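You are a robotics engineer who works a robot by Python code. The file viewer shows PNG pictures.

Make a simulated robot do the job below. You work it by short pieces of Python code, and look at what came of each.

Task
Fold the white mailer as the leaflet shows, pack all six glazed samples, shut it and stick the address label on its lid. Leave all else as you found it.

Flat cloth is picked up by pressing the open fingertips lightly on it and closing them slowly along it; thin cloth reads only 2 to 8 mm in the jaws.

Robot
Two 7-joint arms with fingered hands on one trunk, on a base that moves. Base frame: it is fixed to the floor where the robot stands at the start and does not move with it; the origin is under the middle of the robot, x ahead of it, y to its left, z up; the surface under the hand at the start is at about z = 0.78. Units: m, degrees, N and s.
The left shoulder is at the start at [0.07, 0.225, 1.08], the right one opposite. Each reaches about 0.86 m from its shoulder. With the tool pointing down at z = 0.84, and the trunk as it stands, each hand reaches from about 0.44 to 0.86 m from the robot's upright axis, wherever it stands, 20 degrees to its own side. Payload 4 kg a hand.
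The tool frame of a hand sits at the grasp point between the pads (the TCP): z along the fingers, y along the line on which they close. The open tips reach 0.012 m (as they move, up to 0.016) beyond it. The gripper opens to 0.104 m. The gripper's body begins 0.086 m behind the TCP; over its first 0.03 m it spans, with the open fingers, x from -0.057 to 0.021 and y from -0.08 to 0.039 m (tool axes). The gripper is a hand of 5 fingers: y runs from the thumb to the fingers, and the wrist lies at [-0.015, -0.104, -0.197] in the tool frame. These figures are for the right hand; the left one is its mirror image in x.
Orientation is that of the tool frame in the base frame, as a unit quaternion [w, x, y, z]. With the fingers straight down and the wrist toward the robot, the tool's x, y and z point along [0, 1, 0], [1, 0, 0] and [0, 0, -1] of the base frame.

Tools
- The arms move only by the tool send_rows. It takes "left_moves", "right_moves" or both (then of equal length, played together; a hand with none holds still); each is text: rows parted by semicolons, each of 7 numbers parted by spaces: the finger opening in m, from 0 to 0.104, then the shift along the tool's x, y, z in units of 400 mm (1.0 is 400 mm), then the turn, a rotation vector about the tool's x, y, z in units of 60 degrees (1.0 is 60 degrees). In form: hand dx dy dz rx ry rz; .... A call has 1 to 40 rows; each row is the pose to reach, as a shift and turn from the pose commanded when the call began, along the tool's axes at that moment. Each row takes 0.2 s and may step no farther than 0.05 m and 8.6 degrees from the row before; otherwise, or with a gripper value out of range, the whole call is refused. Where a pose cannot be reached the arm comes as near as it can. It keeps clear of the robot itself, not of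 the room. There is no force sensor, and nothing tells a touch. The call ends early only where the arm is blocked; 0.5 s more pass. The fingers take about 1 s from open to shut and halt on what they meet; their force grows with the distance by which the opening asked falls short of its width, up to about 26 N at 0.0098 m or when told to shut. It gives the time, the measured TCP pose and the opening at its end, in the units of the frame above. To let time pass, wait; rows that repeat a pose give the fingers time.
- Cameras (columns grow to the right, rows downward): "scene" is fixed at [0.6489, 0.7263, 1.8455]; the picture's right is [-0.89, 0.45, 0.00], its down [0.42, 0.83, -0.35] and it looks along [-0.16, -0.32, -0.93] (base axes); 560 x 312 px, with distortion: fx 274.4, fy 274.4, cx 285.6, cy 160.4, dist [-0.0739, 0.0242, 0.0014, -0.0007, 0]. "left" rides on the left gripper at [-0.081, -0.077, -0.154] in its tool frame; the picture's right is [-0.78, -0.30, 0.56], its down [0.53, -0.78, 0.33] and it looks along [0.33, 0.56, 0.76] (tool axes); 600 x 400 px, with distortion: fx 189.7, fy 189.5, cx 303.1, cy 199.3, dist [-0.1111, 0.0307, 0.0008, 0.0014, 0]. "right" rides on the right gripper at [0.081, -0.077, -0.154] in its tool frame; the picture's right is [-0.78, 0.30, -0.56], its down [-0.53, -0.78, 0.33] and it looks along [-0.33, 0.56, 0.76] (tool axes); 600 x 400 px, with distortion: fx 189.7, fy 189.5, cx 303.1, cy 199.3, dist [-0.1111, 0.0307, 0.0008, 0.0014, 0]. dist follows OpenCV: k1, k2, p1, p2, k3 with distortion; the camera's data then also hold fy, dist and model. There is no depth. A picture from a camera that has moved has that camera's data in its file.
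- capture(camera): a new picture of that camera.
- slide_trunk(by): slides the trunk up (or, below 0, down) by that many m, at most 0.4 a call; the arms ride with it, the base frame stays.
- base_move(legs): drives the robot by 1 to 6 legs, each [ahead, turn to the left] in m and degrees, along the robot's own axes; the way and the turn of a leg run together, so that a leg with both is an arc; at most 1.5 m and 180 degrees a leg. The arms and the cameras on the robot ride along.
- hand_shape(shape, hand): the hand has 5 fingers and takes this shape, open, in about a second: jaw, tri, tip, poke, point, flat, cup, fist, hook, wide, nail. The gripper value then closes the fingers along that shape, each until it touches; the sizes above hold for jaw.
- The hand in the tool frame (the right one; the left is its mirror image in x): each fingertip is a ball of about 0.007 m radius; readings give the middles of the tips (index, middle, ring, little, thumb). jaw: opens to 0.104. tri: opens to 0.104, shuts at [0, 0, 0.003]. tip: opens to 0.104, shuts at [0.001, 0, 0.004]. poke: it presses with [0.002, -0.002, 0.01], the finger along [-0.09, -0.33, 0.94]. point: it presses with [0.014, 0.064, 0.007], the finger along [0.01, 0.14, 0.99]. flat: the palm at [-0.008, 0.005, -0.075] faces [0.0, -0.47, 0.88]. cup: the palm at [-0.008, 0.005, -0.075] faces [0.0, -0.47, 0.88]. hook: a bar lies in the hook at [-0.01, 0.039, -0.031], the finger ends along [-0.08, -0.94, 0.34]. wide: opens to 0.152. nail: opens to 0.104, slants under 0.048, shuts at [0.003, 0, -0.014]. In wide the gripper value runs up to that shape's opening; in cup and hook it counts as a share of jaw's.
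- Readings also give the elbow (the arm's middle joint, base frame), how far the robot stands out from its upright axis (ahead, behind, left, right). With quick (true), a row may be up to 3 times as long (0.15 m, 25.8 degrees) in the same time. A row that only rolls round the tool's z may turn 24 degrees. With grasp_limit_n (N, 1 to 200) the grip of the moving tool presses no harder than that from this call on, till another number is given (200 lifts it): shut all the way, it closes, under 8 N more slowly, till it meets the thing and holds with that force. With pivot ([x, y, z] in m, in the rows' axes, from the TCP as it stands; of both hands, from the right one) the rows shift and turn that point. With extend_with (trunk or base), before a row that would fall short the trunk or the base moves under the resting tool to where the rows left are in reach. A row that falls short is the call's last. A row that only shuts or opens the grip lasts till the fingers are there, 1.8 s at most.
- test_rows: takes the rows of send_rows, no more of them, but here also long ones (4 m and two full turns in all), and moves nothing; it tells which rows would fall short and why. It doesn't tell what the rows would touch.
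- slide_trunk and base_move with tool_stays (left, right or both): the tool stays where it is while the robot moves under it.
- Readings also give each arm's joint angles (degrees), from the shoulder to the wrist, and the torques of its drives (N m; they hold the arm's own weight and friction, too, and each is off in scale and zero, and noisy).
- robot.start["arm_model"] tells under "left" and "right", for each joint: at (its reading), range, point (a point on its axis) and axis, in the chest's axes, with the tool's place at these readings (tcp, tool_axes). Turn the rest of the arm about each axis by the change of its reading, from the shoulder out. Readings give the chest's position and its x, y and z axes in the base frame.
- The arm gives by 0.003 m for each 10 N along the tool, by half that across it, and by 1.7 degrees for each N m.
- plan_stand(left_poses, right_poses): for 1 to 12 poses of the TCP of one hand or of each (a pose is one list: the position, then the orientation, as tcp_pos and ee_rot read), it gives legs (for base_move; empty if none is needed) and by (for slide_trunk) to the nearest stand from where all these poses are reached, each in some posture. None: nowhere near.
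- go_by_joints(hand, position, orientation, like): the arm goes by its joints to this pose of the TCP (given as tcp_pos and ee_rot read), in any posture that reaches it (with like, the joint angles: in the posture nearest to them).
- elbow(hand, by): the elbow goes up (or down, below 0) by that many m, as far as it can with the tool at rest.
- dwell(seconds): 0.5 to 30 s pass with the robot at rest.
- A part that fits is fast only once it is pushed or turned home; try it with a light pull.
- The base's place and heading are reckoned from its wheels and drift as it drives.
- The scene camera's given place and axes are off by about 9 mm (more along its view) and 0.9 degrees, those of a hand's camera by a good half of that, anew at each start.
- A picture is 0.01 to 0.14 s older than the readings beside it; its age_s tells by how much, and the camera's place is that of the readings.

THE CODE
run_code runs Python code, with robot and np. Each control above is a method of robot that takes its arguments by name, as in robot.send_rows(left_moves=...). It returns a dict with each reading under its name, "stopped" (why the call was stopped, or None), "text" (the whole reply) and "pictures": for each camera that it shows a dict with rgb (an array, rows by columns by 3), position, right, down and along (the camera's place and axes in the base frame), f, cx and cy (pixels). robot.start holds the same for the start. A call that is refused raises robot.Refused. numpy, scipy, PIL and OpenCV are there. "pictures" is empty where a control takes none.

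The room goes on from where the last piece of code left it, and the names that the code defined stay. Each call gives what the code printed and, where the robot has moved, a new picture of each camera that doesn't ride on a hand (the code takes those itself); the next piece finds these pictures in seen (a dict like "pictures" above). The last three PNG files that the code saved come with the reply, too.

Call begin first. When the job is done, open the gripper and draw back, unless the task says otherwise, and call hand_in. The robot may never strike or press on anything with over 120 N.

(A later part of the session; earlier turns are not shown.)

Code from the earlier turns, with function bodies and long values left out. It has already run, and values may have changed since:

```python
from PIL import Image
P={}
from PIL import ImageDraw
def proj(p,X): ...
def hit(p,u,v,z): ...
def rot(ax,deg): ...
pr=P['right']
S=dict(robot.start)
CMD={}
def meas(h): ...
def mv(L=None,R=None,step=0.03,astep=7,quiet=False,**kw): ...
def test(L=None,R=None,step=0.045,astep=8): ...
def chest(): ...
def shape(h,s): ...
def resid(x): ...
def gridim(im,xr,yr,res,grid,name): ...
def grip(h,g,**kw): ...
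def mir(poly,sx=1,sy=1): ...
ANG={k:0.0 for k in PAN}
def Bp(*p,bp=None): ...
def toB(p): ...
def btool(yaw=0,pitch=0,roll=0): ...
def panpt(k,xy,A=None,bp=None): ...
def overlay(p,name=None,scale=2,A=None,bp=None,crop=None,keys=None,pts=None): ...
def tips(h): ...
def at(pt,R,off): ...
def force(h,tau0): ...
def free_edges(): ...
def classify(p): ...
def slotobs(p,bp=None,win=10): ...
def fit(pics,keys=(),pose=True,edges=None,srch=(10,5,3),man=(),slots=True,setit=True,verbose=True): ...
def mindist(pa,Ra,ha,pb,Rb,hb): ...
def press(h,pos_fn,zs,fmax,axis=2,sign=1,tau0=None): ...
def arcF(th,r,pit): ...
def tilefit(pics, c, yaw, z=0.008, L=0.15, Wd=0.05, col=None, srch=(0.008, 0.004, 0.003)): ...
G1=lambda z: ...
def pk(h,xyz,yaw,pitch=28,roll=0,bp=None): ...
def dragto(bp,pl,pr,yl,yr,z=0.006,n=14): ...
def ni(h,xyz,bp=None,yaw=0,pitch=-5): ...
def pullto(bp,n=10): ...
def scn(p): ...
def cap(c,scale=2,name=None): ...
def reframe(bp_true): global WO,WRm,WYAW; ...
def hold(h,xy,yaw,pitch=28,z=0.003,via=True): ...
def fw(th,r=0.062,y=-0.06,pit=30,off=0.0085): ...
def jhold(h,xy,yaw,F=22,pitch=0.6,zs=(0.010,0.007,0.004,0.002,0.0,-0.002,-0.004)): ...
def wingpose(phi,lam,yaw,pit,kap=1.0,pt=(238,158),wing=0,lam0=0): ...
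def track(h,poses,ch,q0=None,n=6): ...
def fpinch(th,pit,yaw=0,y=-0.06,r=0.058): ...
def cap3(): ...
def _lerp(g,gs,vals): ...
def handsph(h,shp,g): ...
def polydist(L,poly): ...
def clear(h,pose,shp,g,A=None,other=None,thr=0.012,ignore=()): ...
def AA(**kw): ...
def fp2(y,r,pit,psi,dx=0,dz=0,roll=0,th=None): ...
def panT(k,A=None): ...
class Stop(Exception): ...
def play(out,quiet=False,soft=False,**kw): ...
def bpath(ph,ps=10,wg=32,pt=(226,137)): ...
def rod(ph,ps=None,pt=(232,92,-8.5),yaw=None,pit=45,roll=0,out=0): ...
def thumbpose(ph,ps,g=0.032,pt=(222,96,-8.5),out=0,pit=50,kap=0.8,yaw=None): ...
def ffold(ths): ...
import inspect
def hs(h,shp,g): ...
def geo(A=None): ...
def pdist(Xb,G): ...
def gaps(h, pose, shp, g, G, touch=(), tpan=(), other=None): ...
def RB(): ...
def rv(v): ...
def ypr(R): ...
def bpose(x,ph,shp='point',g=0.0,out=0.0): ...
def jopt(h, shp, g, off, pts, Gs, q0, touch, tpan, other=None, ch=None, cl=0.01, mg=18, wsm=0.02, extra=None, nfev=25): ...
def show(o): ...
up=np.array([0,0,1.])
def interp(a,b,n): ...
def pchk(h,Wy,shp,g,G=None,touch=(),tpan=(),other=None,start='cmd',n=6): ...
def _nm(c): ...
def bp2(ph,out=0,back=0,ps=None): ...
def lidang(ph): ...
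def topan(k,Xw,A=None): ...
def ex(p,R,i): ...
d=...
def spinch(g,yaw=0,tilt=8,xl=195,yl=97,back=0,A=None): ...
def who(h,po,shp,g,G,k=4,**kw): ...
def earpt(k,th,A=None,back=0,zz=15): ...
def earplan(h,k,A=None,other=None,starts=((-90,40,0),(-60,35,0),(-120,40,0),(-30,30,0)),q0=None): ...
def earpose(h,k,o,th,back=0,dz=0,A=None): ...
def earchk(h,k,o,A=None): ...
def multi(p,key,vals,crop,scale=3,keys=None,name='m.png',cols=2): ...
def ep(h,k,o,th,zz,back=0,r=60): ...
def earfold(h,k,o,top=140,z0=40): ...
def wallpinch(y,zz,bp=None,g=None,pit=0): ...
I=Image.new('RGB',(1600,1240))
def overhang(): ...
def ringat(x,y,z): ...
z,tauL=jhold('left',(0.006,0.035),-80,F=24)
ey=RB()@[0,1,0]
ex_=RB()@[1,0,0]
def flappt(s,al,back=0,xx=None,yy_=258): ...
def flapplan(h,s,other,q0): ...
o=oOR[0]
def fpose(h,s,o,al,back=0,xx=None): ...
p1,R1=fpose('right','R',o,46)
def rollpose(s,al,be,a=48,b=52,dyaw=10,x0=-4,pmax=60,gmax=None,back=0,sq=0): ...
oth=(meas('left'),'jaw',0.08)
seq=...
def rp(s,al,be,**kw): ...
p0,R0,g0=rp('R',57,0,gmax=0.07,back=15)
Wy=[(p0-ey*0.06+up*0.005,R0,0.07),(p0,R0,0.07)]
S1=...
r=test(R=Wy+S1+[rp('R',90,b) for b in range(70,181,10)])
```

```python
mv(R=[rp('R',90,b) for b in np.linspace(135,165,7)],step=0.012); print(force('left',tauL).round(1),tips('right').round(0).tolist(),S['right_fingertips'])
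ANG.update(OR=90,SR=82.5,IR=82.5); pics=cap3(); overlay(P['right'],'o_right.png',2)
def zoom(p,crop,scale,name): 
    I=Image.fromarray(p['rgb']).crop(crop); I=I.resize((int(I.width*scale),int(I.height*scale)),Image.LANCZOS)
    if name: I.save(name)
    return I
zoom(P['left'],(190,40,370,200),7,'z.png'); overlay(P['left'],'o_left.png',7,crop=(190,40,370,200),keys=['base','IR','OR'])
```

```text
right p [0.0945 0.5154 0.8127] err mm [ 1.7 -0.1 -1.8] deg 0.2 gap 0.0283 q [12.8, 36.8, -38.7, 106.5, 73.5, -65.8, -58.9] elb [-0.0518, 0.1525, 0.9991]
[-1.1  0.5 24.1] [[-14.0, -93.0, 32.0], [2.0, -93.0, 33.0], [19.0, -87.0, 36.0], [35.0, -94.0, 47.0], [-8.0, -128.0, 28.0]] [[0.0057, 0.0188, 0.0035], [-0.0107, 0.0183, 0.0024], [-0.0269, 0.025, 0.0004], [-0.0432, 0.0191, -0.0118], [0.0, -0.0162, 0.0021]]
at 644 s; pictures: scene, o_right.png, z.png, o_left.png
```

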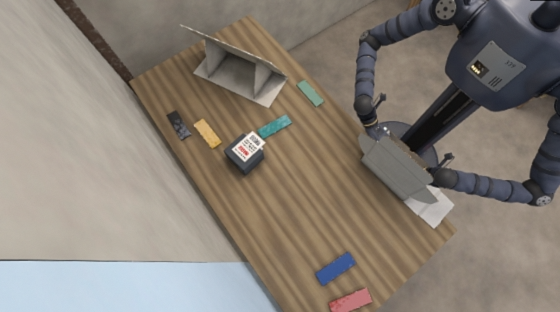

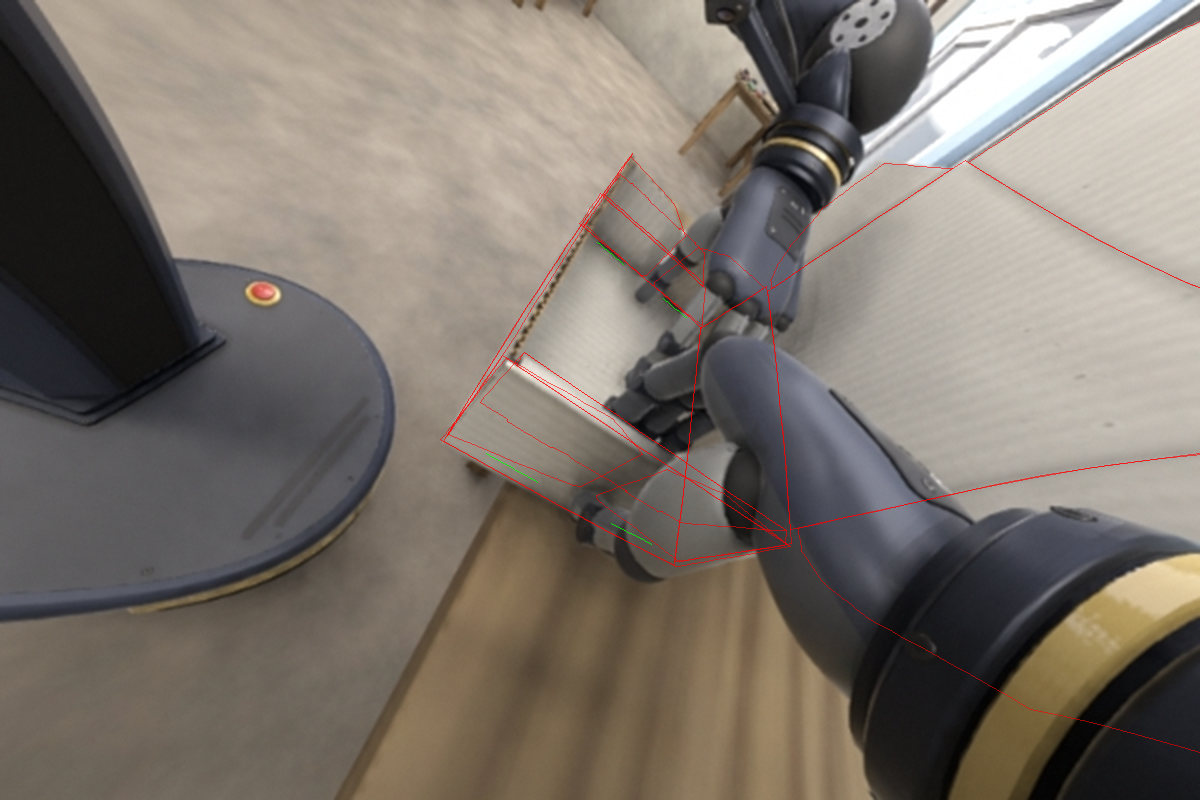

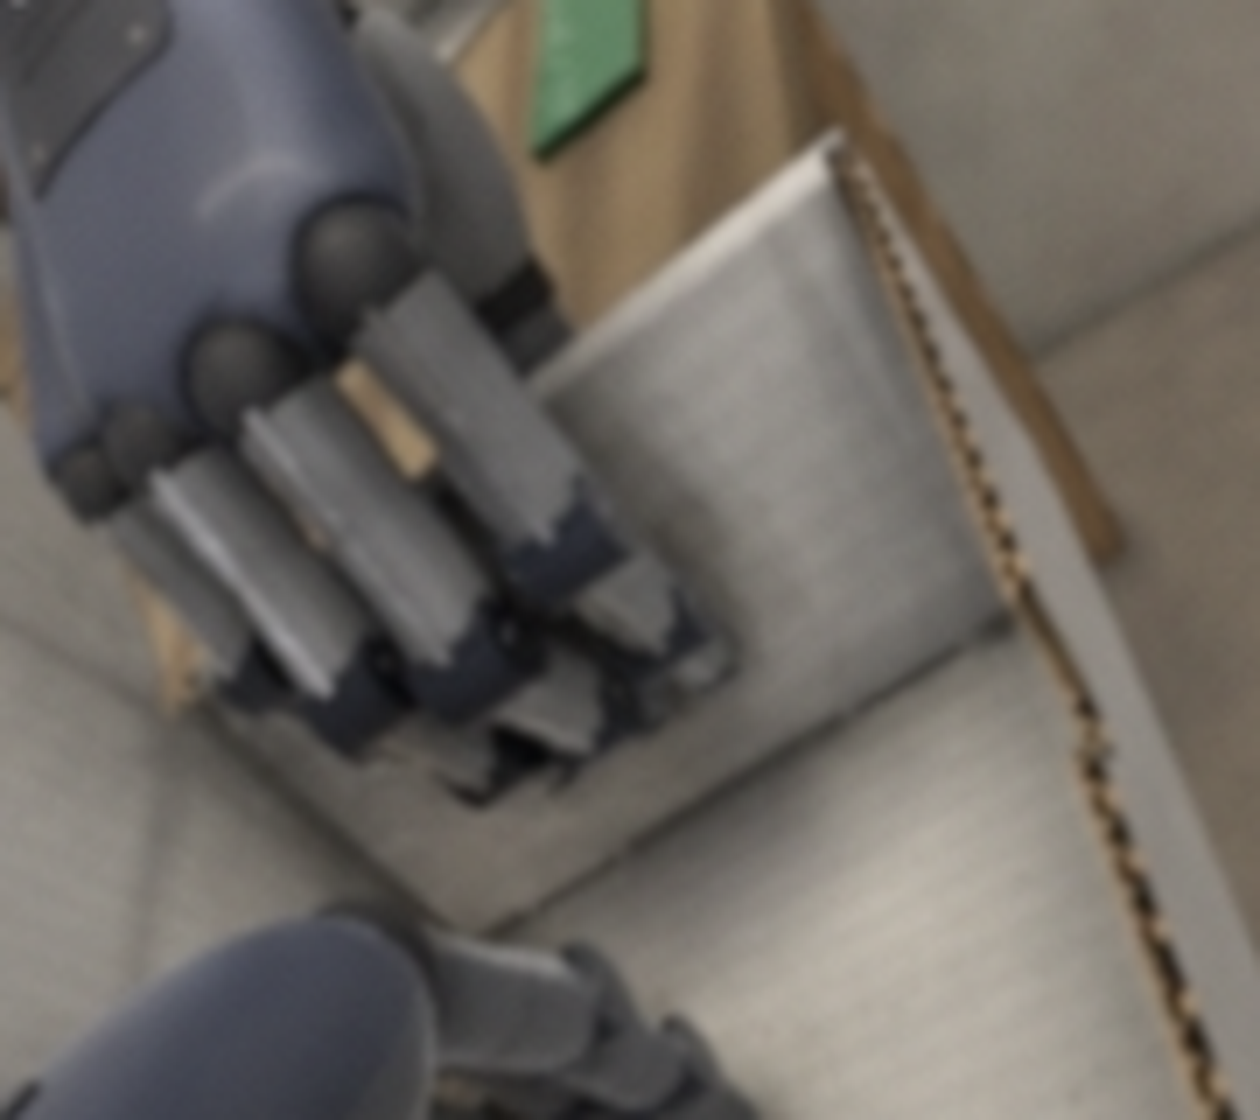

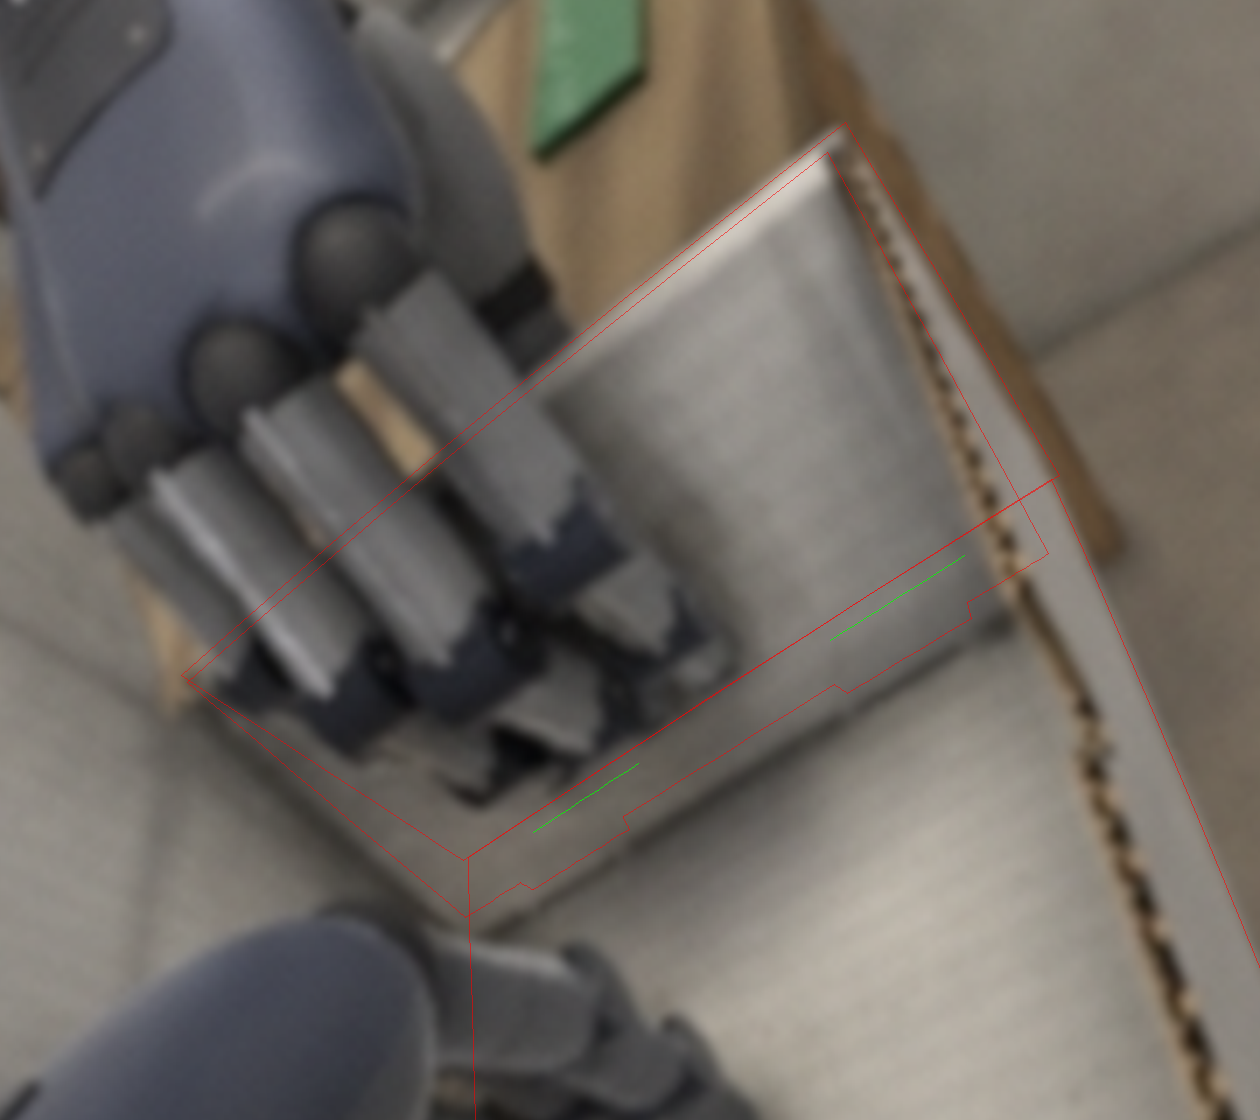

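```python
p=cap('left',0); print(S['right_fingertips'],S['right_finger_gap'],S['right_joint torques'])
def pz(u,v,crop=(190,40),sc=7): return np.array([crop[0]+u/sc-0.5,crop[1]+v/sc-0.5])
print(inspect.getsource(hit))
for uv in [(500,925),(620,855),(750,770),(850,715),(990,628)]:
    print(uv,[ (toB(hit(p,pz(*uv),0.78+z))*1000).round(1).tolist() for z in (0.0023,0.008)])
pr,Rr=meas('right'); T_=pr+np.array(S['right_fingertips'])@Rr.T
I=overlay(p,None,7,keys=['SR'],pts=T_); d=ImageDraw.Draw(I)
for X in T_:
    u,v=(proj(p,X)[0]+0.5)*7; r_=0.007*p['f']/np.linalg.norm(X-p['position'])*7; d.ellipse([u-r_,v-r_,u+r_,v+r_],outline=(0,255,255))
I.crop((190*7,40*7,370*7,200*7)).save('z.png')
```

```text
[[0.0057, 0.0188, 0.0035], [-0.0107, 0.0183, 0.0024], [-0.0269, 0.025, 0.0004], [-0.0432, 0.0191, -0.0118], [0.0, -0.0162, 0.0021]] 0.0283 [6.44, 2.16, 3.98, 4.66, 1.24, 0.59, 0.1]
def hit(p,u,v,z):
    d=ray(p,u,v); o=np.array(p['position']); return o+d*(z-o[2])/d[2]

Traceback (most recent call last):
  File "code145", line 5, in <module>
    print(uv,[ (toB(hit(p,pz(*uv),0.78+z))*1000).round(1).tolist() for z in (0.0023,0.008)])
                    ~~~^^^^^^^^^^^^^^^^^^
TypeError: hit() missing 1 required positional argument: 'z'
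at 644 s; pictures: none, as the robot has not moved
```

```python
for uv in [(500,925),(620,855),(750,770),(850,715),(990,628)]:
    print(uv,[ (toB(hit(p,*pz(*uv),0.78+z))*1000).round(1).tolist() for z in (0.0023,0.008)])
pr,Rr=meas('right'); T_=pr+np.array(S['right_fingertips'])@Rr.T
I=overlay(p,None,7,keys=['SR'],pts=T_); d=ImageDraw.Draw(I)
for X in T_:
    u,v=(proj(p,X)[0]+0.5)*7; r_=0.007*p['f']/np.linalg.norm(X-p['position'])*7; d.ellipse([u-r_,v-r_,u+r_,v+r_],outline=(0,255,255))
I.crop((190*7,40*7,370*7,200*7)).save('z.png'); print(toB(p['position']))
```

```text
(500, 925) [[66.7, -93.5, 2.3], [61.3, -87.1, 8.0]]
(620, 855) [[32.0, -92.1, 2.3], [27.9, -85.7, 8.0]]
(750, 770) [[-1.9, -93.3, 2.3], [-4.9, -86.9, 8.0]]
(850, 715) [[-25.3, -91.8, 2.3], [-27.6, -85.5, 8.0]]
(990, 628) [[-56.1, -92.5, 2.3], [-57.3, -86.1, 8.0]]
[-0.0925  0.0971  0.1719]
at 644 s; pictures: z.png
```

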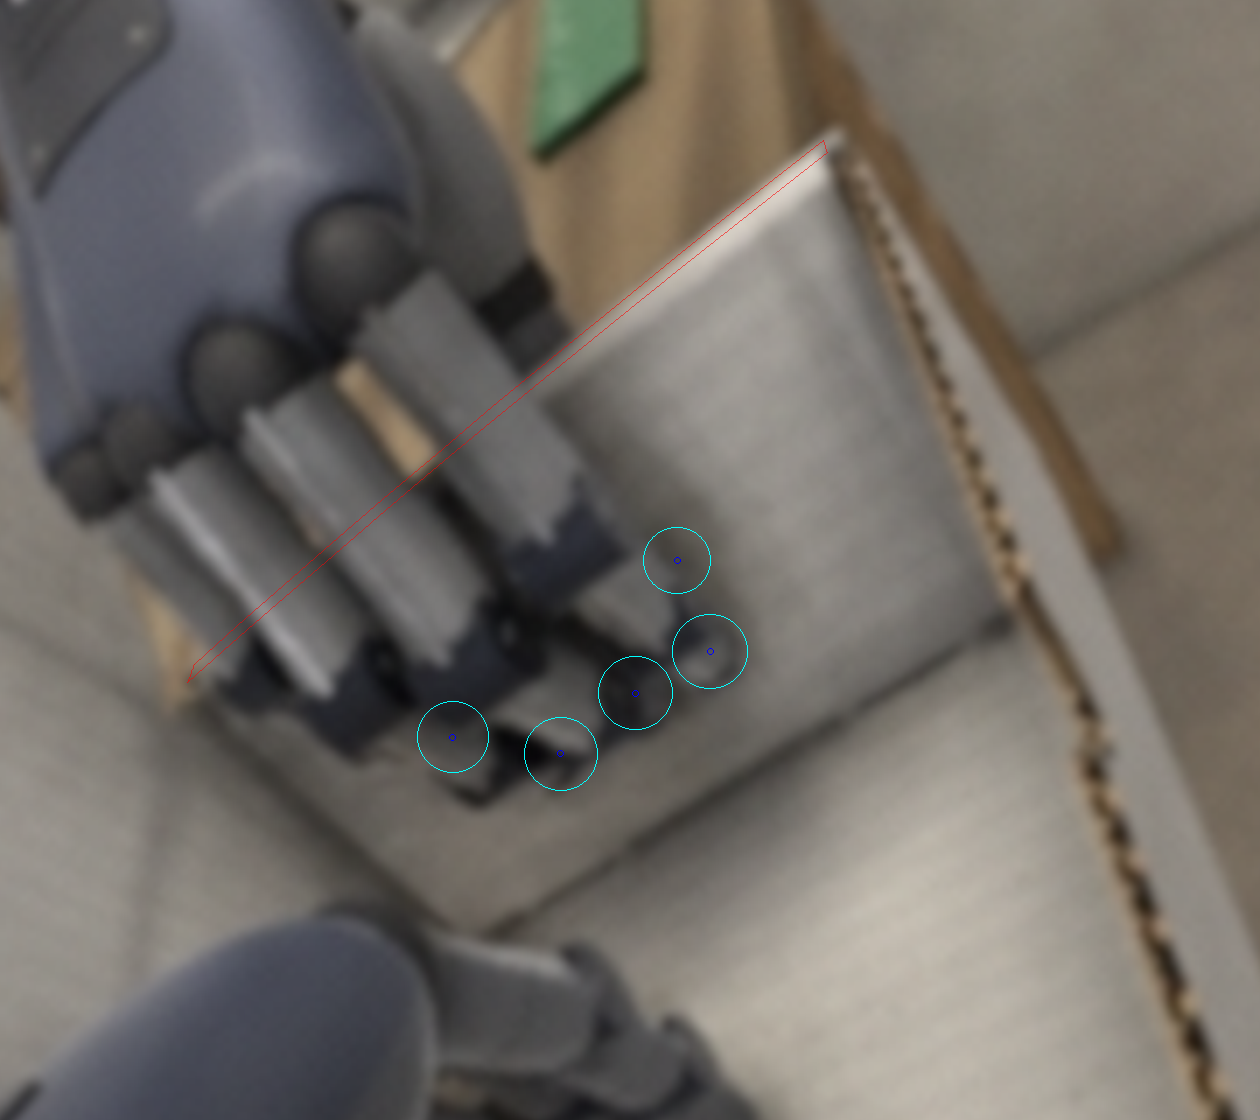

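```python
mv(R=[rp('R',90,b,b=bb) if False else rollpose('R',90,b,a=50,b=bb,dyaw=0)[0] for b,bb in zip((169,173,177,180),(48.5,47,46,45))],step=0.012)
print(force('left',tauL).round(1),tips('right').round(0).tolist(),S['right_fingertips'])
p=cap('left',0); ANG.update(SR=90,IR=90); I1=overlay(p,None,5,keys=['base'],crop=(190,40,370,200))
mv(R=[(None,None,0.004),(None,None,0.0),(None,None,0.0),(None,None,0.0)])
print(force('left',tauL).round(1),tips('right').round(0).tolist(),S['right_fingertips'])
p=cap('left',0); I2=overlay(p,None,5,keys=['base'],crop=(190,40,370,200))
I=Image.new('RGB',(1800,800)); I.paste(I1,(0,0)); I.paste(I2,(900,0)); I.save('z.png'); p=cap('right',0); overlay(p,'o_right.png',2)
```

```text
right p [0.0957 0.5121 0.8134] err mm [ 1.3  3.  -1.2] deg 0.2 gap 0.0212 q [10.8, 37.6, -36.2, 104.3, 80.5, -64.0, -65.7] elb [-0.0634, 0.1467, 1.0036]
[-0.6 -1.6 23.2] [[-14.0, -95.0, 34.0], [3.0, -96.0, 33.0], [19.0, -96.0, 38.0], [35.0, -100.0, 49.0], [-9.0, -128.0, 29.0]] [[0.0062, 0.0202, 0.0043], [-0.0106, 0.0187, 0.0043], [-0.0274, 0.0195, -0.0002], [-0.0429, 0.0181, -0.0124], [0.001, -0.0135, 0.0012]]
right p [0.0955 0.5119 0.8134] err mm [ 1.1  2.8 -1.2] deg 0.1 gap 0.0202 q [10.9, 37.6, -36.2, 104.3, 80.5, -64.1, -65.7] elb [-0.0634, 0.1467, 1.0036]
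[-0.7 -0.3 24.1] [[-14.0, -95.0, 34.0], [3.0, -95.0, 33.0], [19.0, -97.0, 38.0], [35.0, -100.0, 49.0], [-9.0, -128.0, 29.0]] [[0.0062, 0.0202, 0.0043], [-0.0108, 0.0195, 0.0044], [-0.0275, 0.0189, -0.0006], [-0.0429, 0.0181, -0.0124], [0.001, -0.0135, 0.0012]]
at 647 s; pictures: scene, z.png, o_right.png
```

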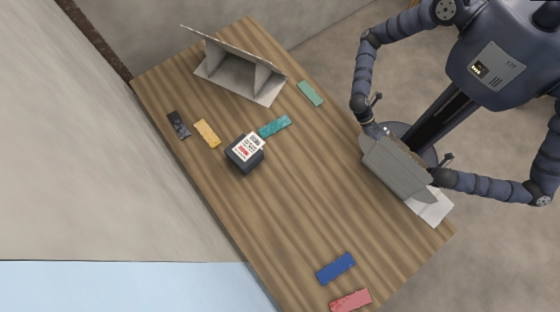

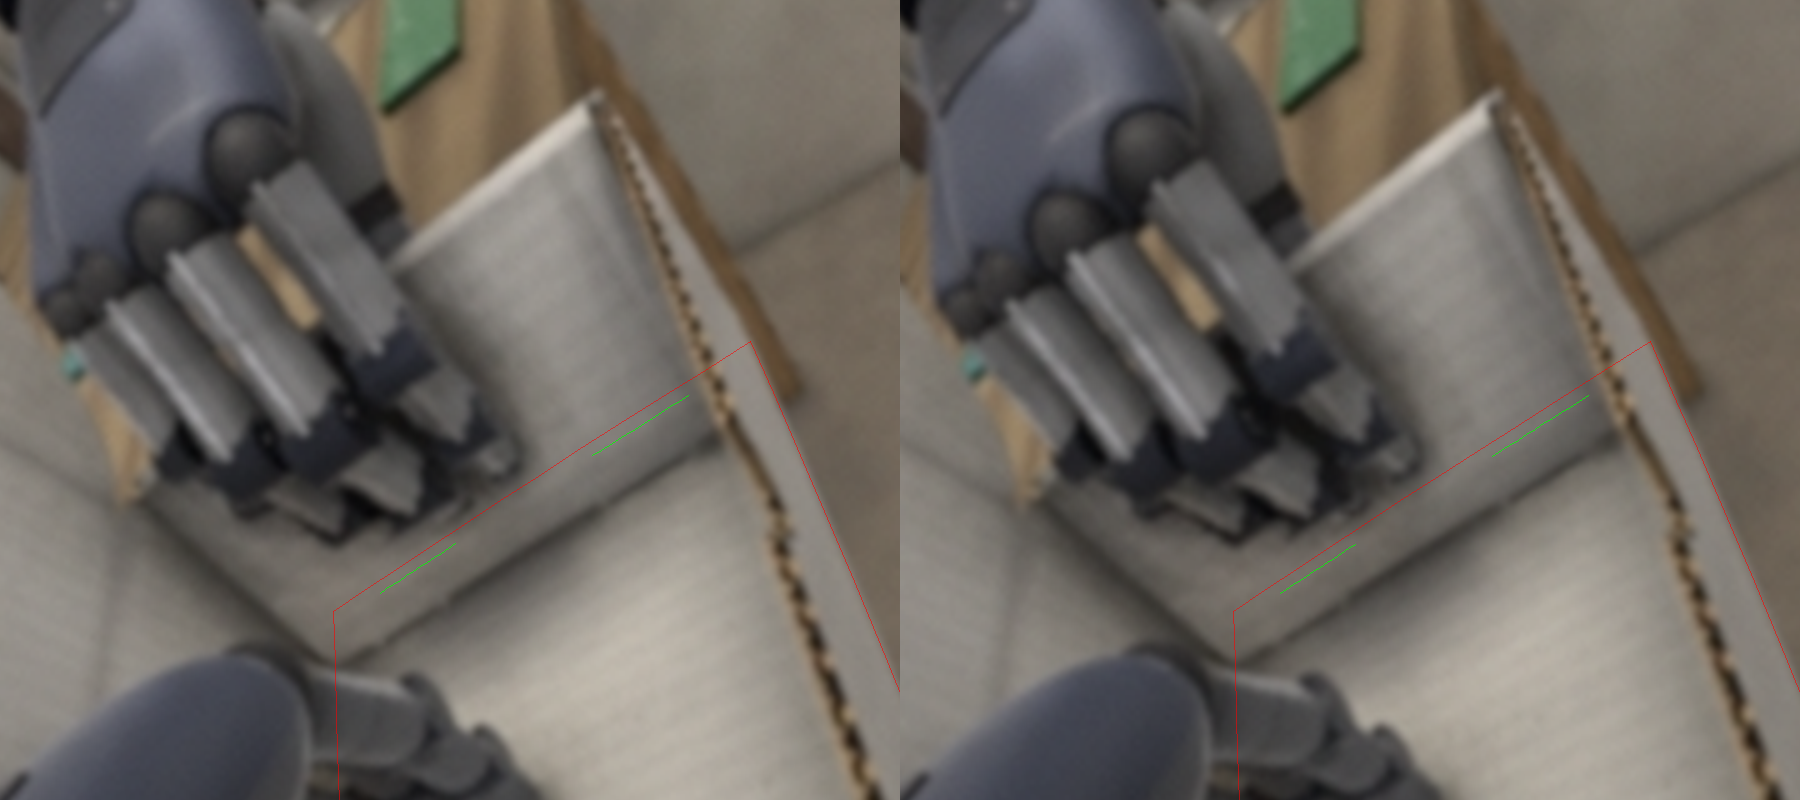

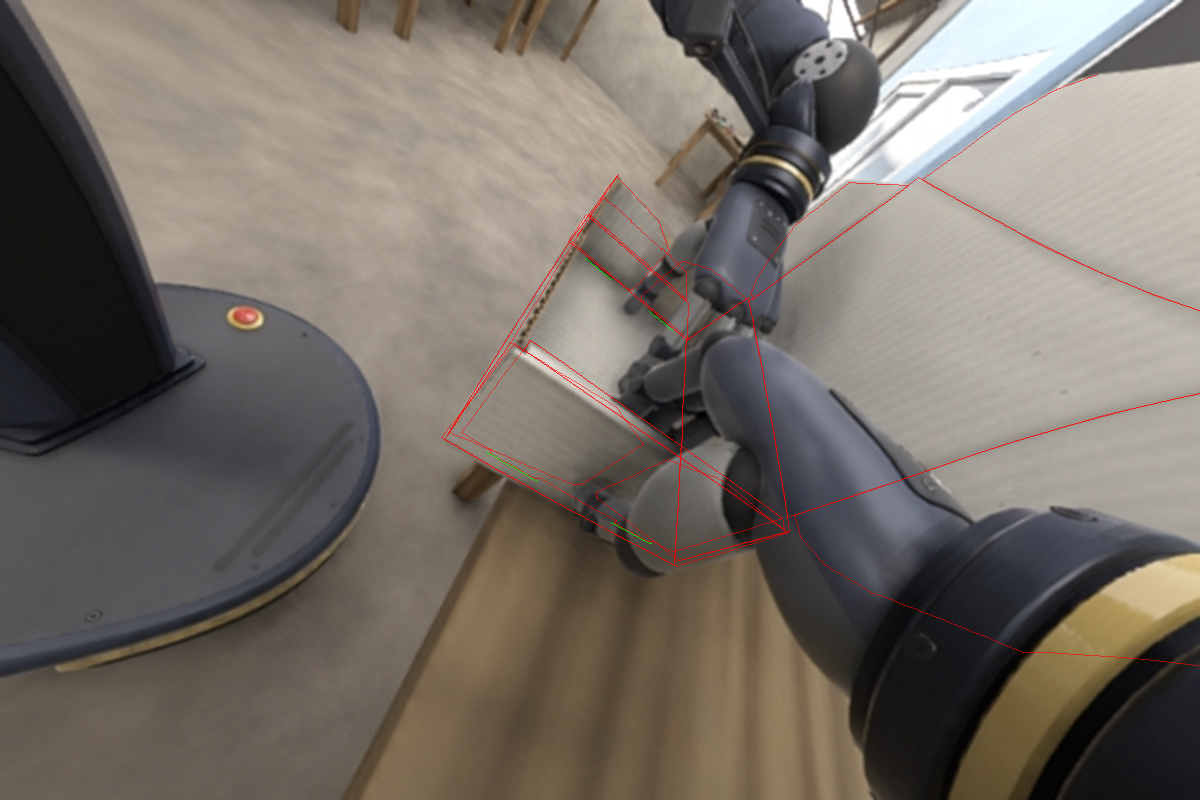

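```python
p0,R0=CMD['right'][:2]; c=p0+R0@np.array([0,-0.0135,0.002])
for a in (4,8,12,16):
    Rx=RB()@rot([1,0,0],a)@RB().T
    mv(R=[(c+Rx@(p0-c),Rx@R0)],astep=2,quiet=True)
    print(a,S['right_finger_gap'],'err',((meas('right')[0]-CMD['right'][0])@RB()*1000).round(1),force('left',tauL).round(1),tips('right').round(0).tolist())
    if S['right_finger_gap']<0.012: break
p=cap('left',0); overlay(p,'z.png',7,keys=['base'],crop=(190,40,370,200)); p=cap('right',0); overlay(p,'o_right.png',2)
```

```text
4 0.0195 err [ 1.6  1.4 -1.2] [-0.8  0.  23.3] [[-15.0, -99.0, 35.0], [4.0, -100.0, 35.0], [18.0, -100.0, 40.0], [35.0, -103.0, 50.0], [-10.0, -128.0, 30.0]]
8 0.0172 err [ 1.8  0.1 -4.2] [-1.1  0.5 23.9] [[-14.0, -105.0, 34.0], [2.0, -104.0, 34.0], [19.0, -104.0, 39.0], [35.0, -106.0, 49.0], [-9.0, -127.0, 28.0]]
12 0.0154 err [ 1.9  0.6 -4.8] [-1.3  0.8 24.6] [[-14.0, -108.0, 34.0], [3.0, -107.0, 35.0], [19.0, -104.0, 40.0], [35.0, -107.0, 50.0], [-9.0, -126.0, 28.0]]
16 0.0147 err [ 1.9  1.3 -4.7] [-1.3 -0.4 24.5] [[-14.0, -108.0, 37.0], [3.0, -108.0, 36.0], [20.0, -105.0, 40.0], [35.0, -107.0, 51.0], [-9.0, -127.0, 28.0]]
at 650 s; pictures: scene, z.png, o_right.png
```

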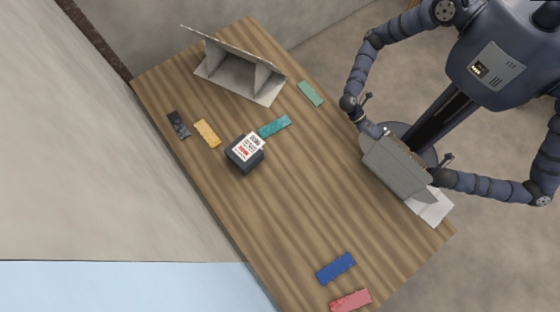

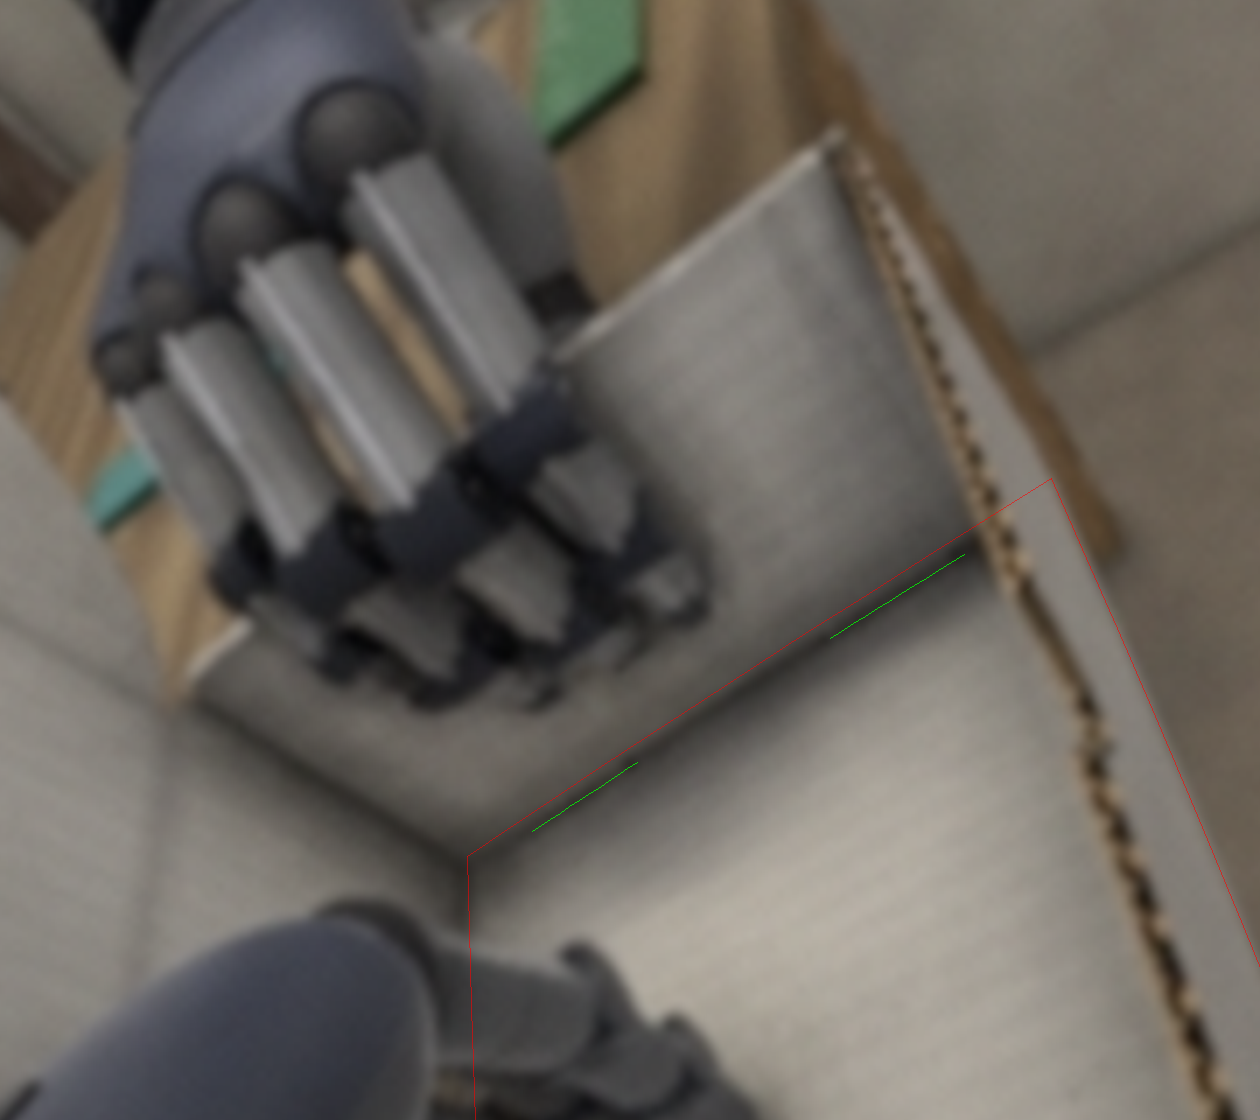

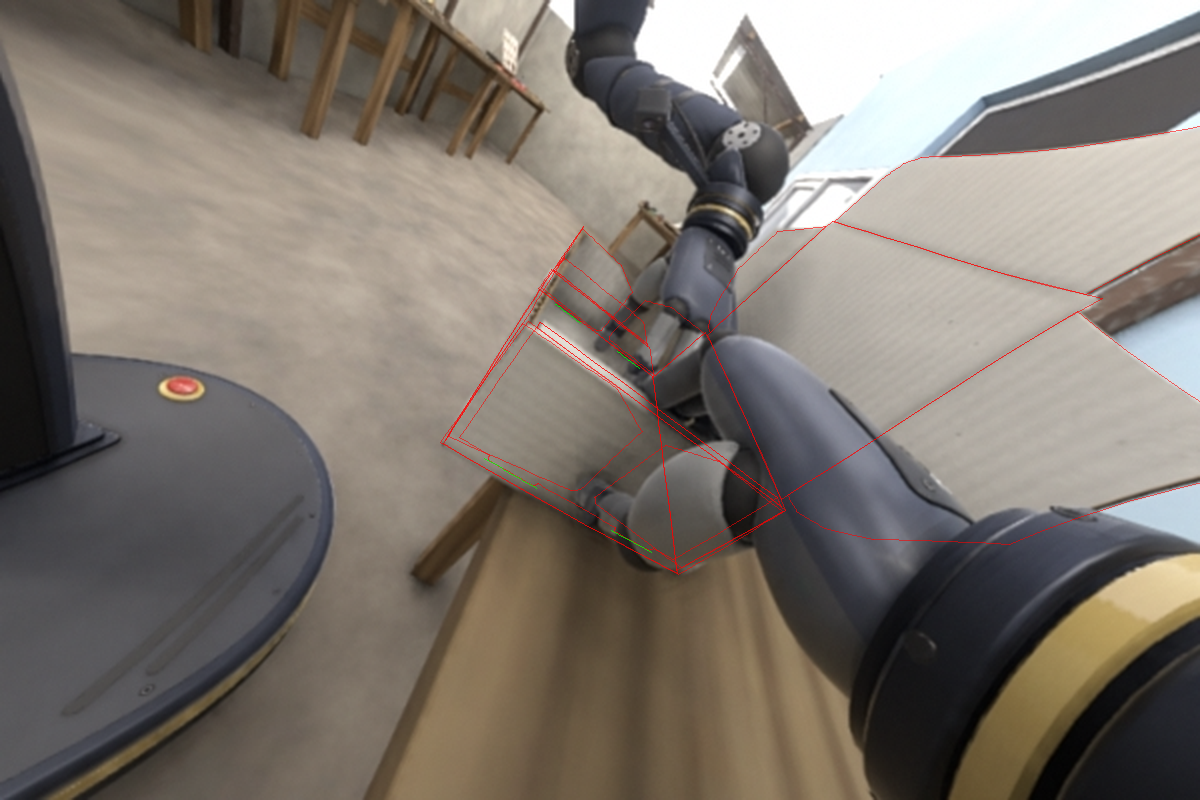

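```python
for a in (10,4,-2,-8):
    Rx=RB()@rot([1,0,0],a)@RB().T
    mv(R=[(c+Rx@(p0-c)-up*0.001,Rx@R0)],astep=2,quiet=True)
    print(a,S['right_finger_gap'],'err',((meas('right')[0]-CMD['right'][0])@RB()*1000).round(1),force('left',tauL).round(1),tips('right').round(0).tolist())
p=cap('left',0); I1=overlay(p,None,5,keys=['base'],crop=(190,40,370,200))
mv(R=[(None,None,g) for g in (0.012,0.016,0.02,0.03,0.04,0.04)],quiet=True); print(tips('right').round(0).tolist())
p=cap('left',0); I2=overlay(p,None,5,keys=['base'],crop=(190,40,370,200))
I=Image.new('RGB',(1800,800)); I.paste(I1,(0,0)); I.paste(I2,(900,0)); I.save('z.png'); p=cap('right',0); overlay(p,'o_right.png',2)
```

```text
10 0.014 err [ 2.1  0.  -2.6] [-0.6  0.9 24.3] [[-13.0, -108.0, 36.0], [3.0, -109.0, 35.0], [20.0, -106.0, 39.0], [34.0, -108.0, 51.0], [-9.0, -127.0, 29.0]]
4 0.0121 err [ 2.  -0.6 -1.5] [-0.3 -1.3 23.3] [[-13.0, -109.0, 34.0], [3.0, -108.0, 34.0], [20.0, -106.0, 38.0], [36.0, -109.0, 50.0], [-8.0, -127.0, 30.0]]
-2 0.0102 err [ 2.4 -1.6  0.7] [-0.2 -0.5 23.1] [[-12.0, -110.0, 33.0], [3.0, -109.0, 34.0], [19.0, -109.0, 36.0], [36.0, -110.0, 49.0], [-8.0, -128.0, 30.0]]
-8 0.0096 err [ 2.6 -0.9  1.7] [ 0.4 -1.6 22.2] [[-14.0, -109.0, 33.0], [4.0, -109.0, 32.0], [19.0, -107.0, 36.0], [35.0, -109.0, 47.0], [-8.0, -128.0, 31.0]]
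[[-13.0, -93.0, 26.0], [4.0, -91.0, 27.0], [21.0, -92.0, 31.0], [36.0, -90.0, 43.0], [-7.0, -146.0, 23.0]]
at 656 s; pictures: scene, z.png, o_right.png
```

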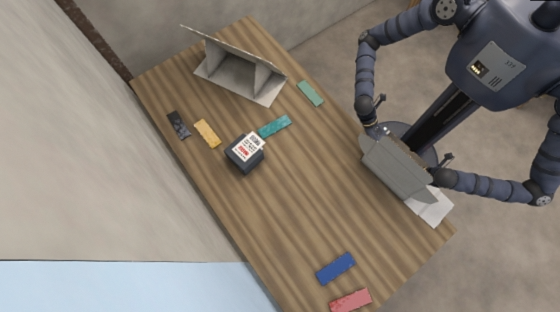

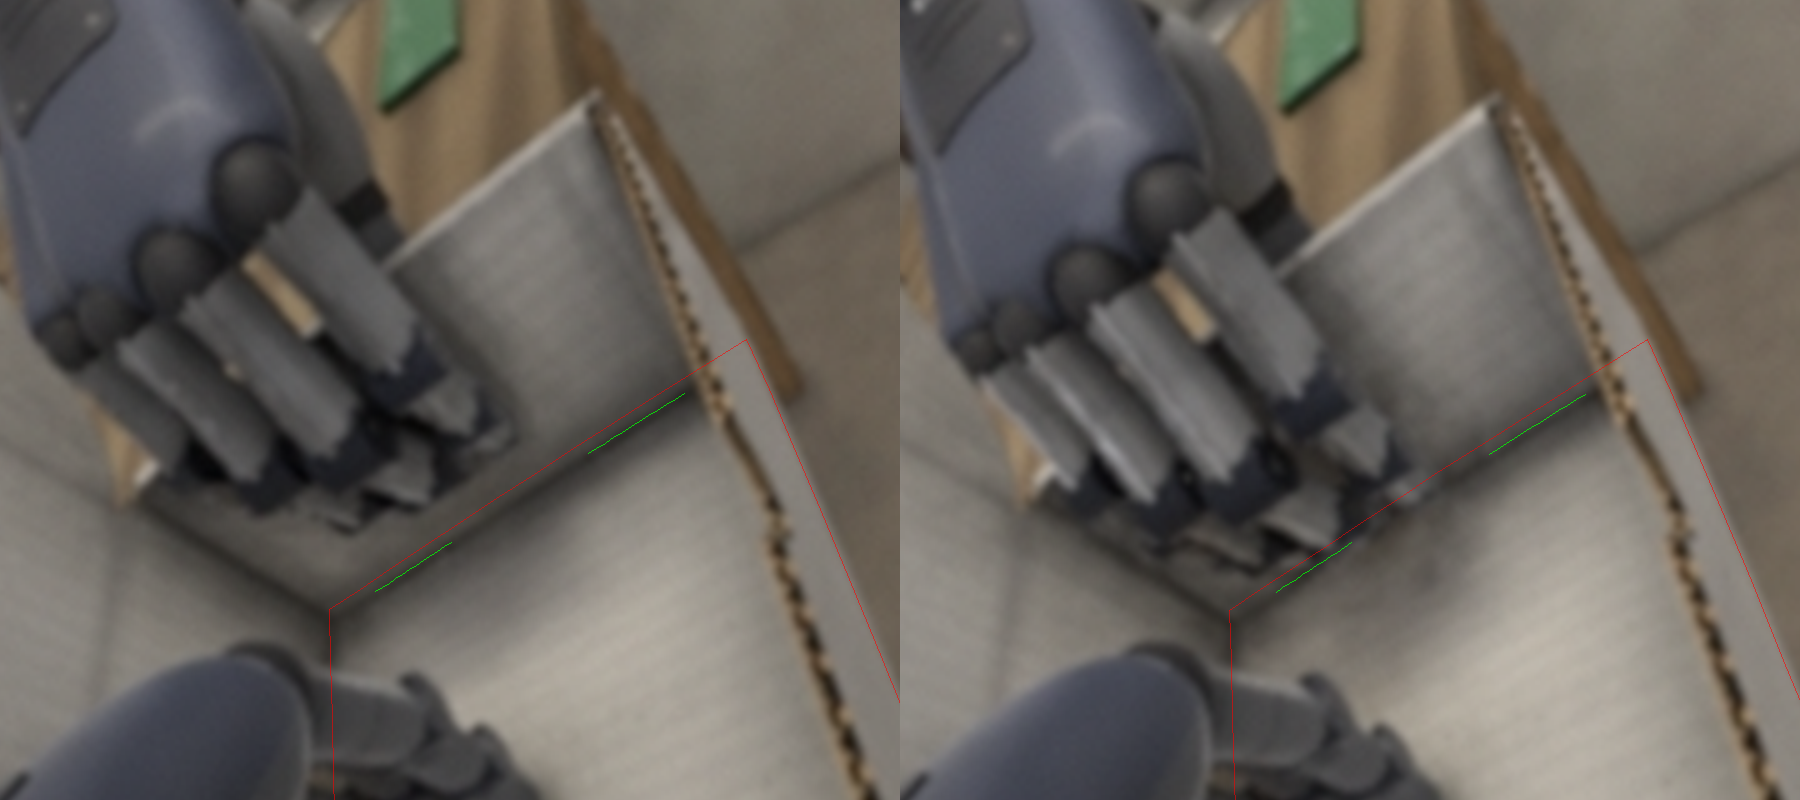

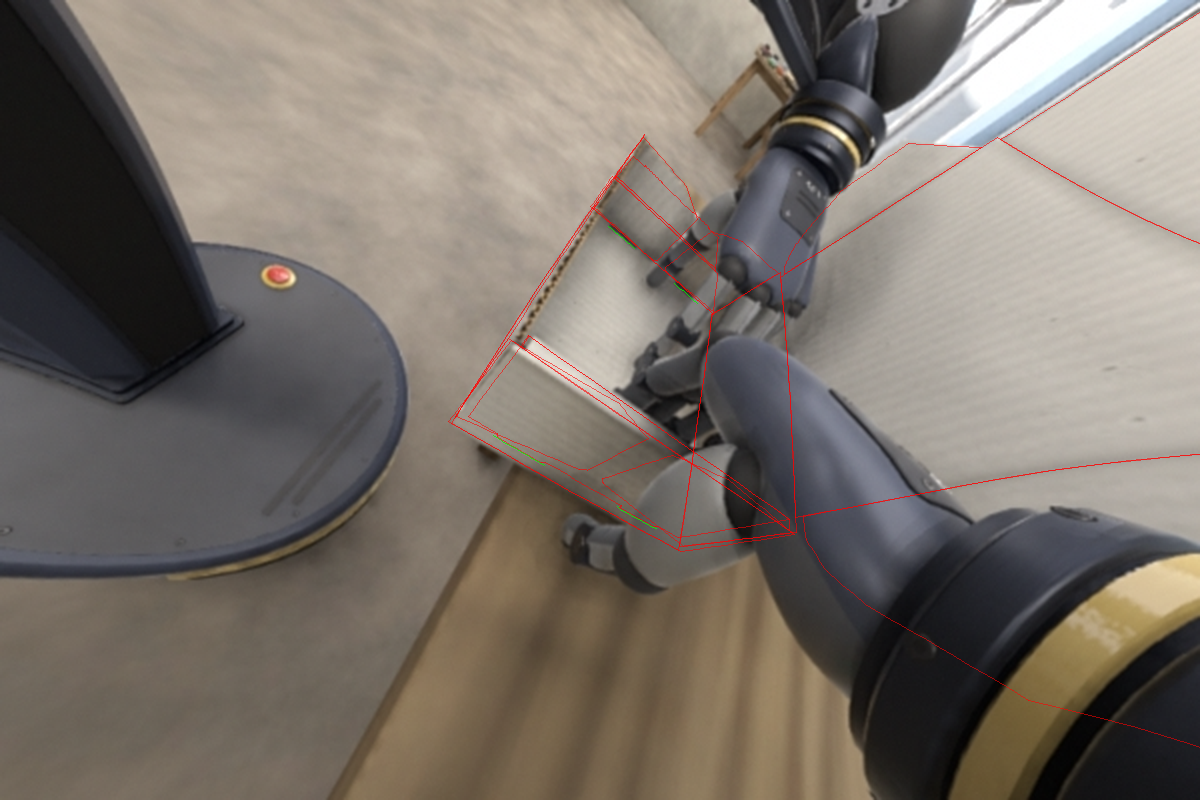

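```python
ANG.update(OR=89.5,SR=90,IR=90.5,FR=90.5,BR=90.5)
pR,RR=CMD['right'][:2]; pL,RL=CMD['left'][:2]
mv(R=[(pR+up*0.10,btool(88,3))],step=0.02,quiet=True)
p=cap('left',0); zoom(p,(190,40,370,200),6,'z.png')
WL_=[(pL+up*0.02,RL),(Bp(0.0,0.035,0.115),RL),(Bp(-0.02,0.22,0.12),btool(-70,5)),(Bp(-0.08,0.30,0.09),btool(-50,30))]
pchk('left',WL_,'jaw',0.08); r=test(L=WL_)
mv(L=WL_[:2],step=0.015,quiet=True); mv(L=WL_[2:],quiet=True)
WR_=[(Bp(0.0,-0.035,0.125),btool(80,0.6),0.08),(Bp(0.006,-0.035,0.04),btool(80,0.6))]
pchk('right',WR_,'jaw',0.08); r=test(R=WR_)
mv(R=WR_[:1]); pics=cap3(); fit(pics,(),srch=(5,3),edges=['OL','SL','IL']); overlay(P['right'],'o_right.png',2); overlay(P['left'],'o_left.png',2)
```

```text
gaps ['itip -7', 'ltip 14', 'l1 25', 'l2 56']
13 rows: every row is in reach
left fingertips at the last pose, as now bent (base frame): [[-0.046, 0.866, 0.889], [-0.036, 0.88, 0.89], [-0.027, 0.893, 0.893], [-0.023, 0.91, 0.907], [-0.111, 0.92, 0.843]]
gaps ['l1 23', 'l1 15']
4 rows: every row is in reach
right fingertips at the last pose, as now bent (base frame): [[0.084, 0.619, 0.815], [0.101, 0.621, 0.815], [0.117, 0.622, 0.818], [0.133, 0.626, 0.831], [0.094, 0.565, 0.815]]
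right p [0.0882 0.5907 0.9039] err mm [ 4.7 -1.1 -1.1] deg 0.1 gap 0.08 q [24.8, 27.3, -45.6, 118.9, 55.2, -78.1, -23.2] elb [-0.0035, 0.217, 0.9922]
fit pose [-269.8  128.9    1.3] {} edges 63 slots 1 med px 0.36
at 665 s; pictures: scene, z.png, o_right.png, o_left.png
```

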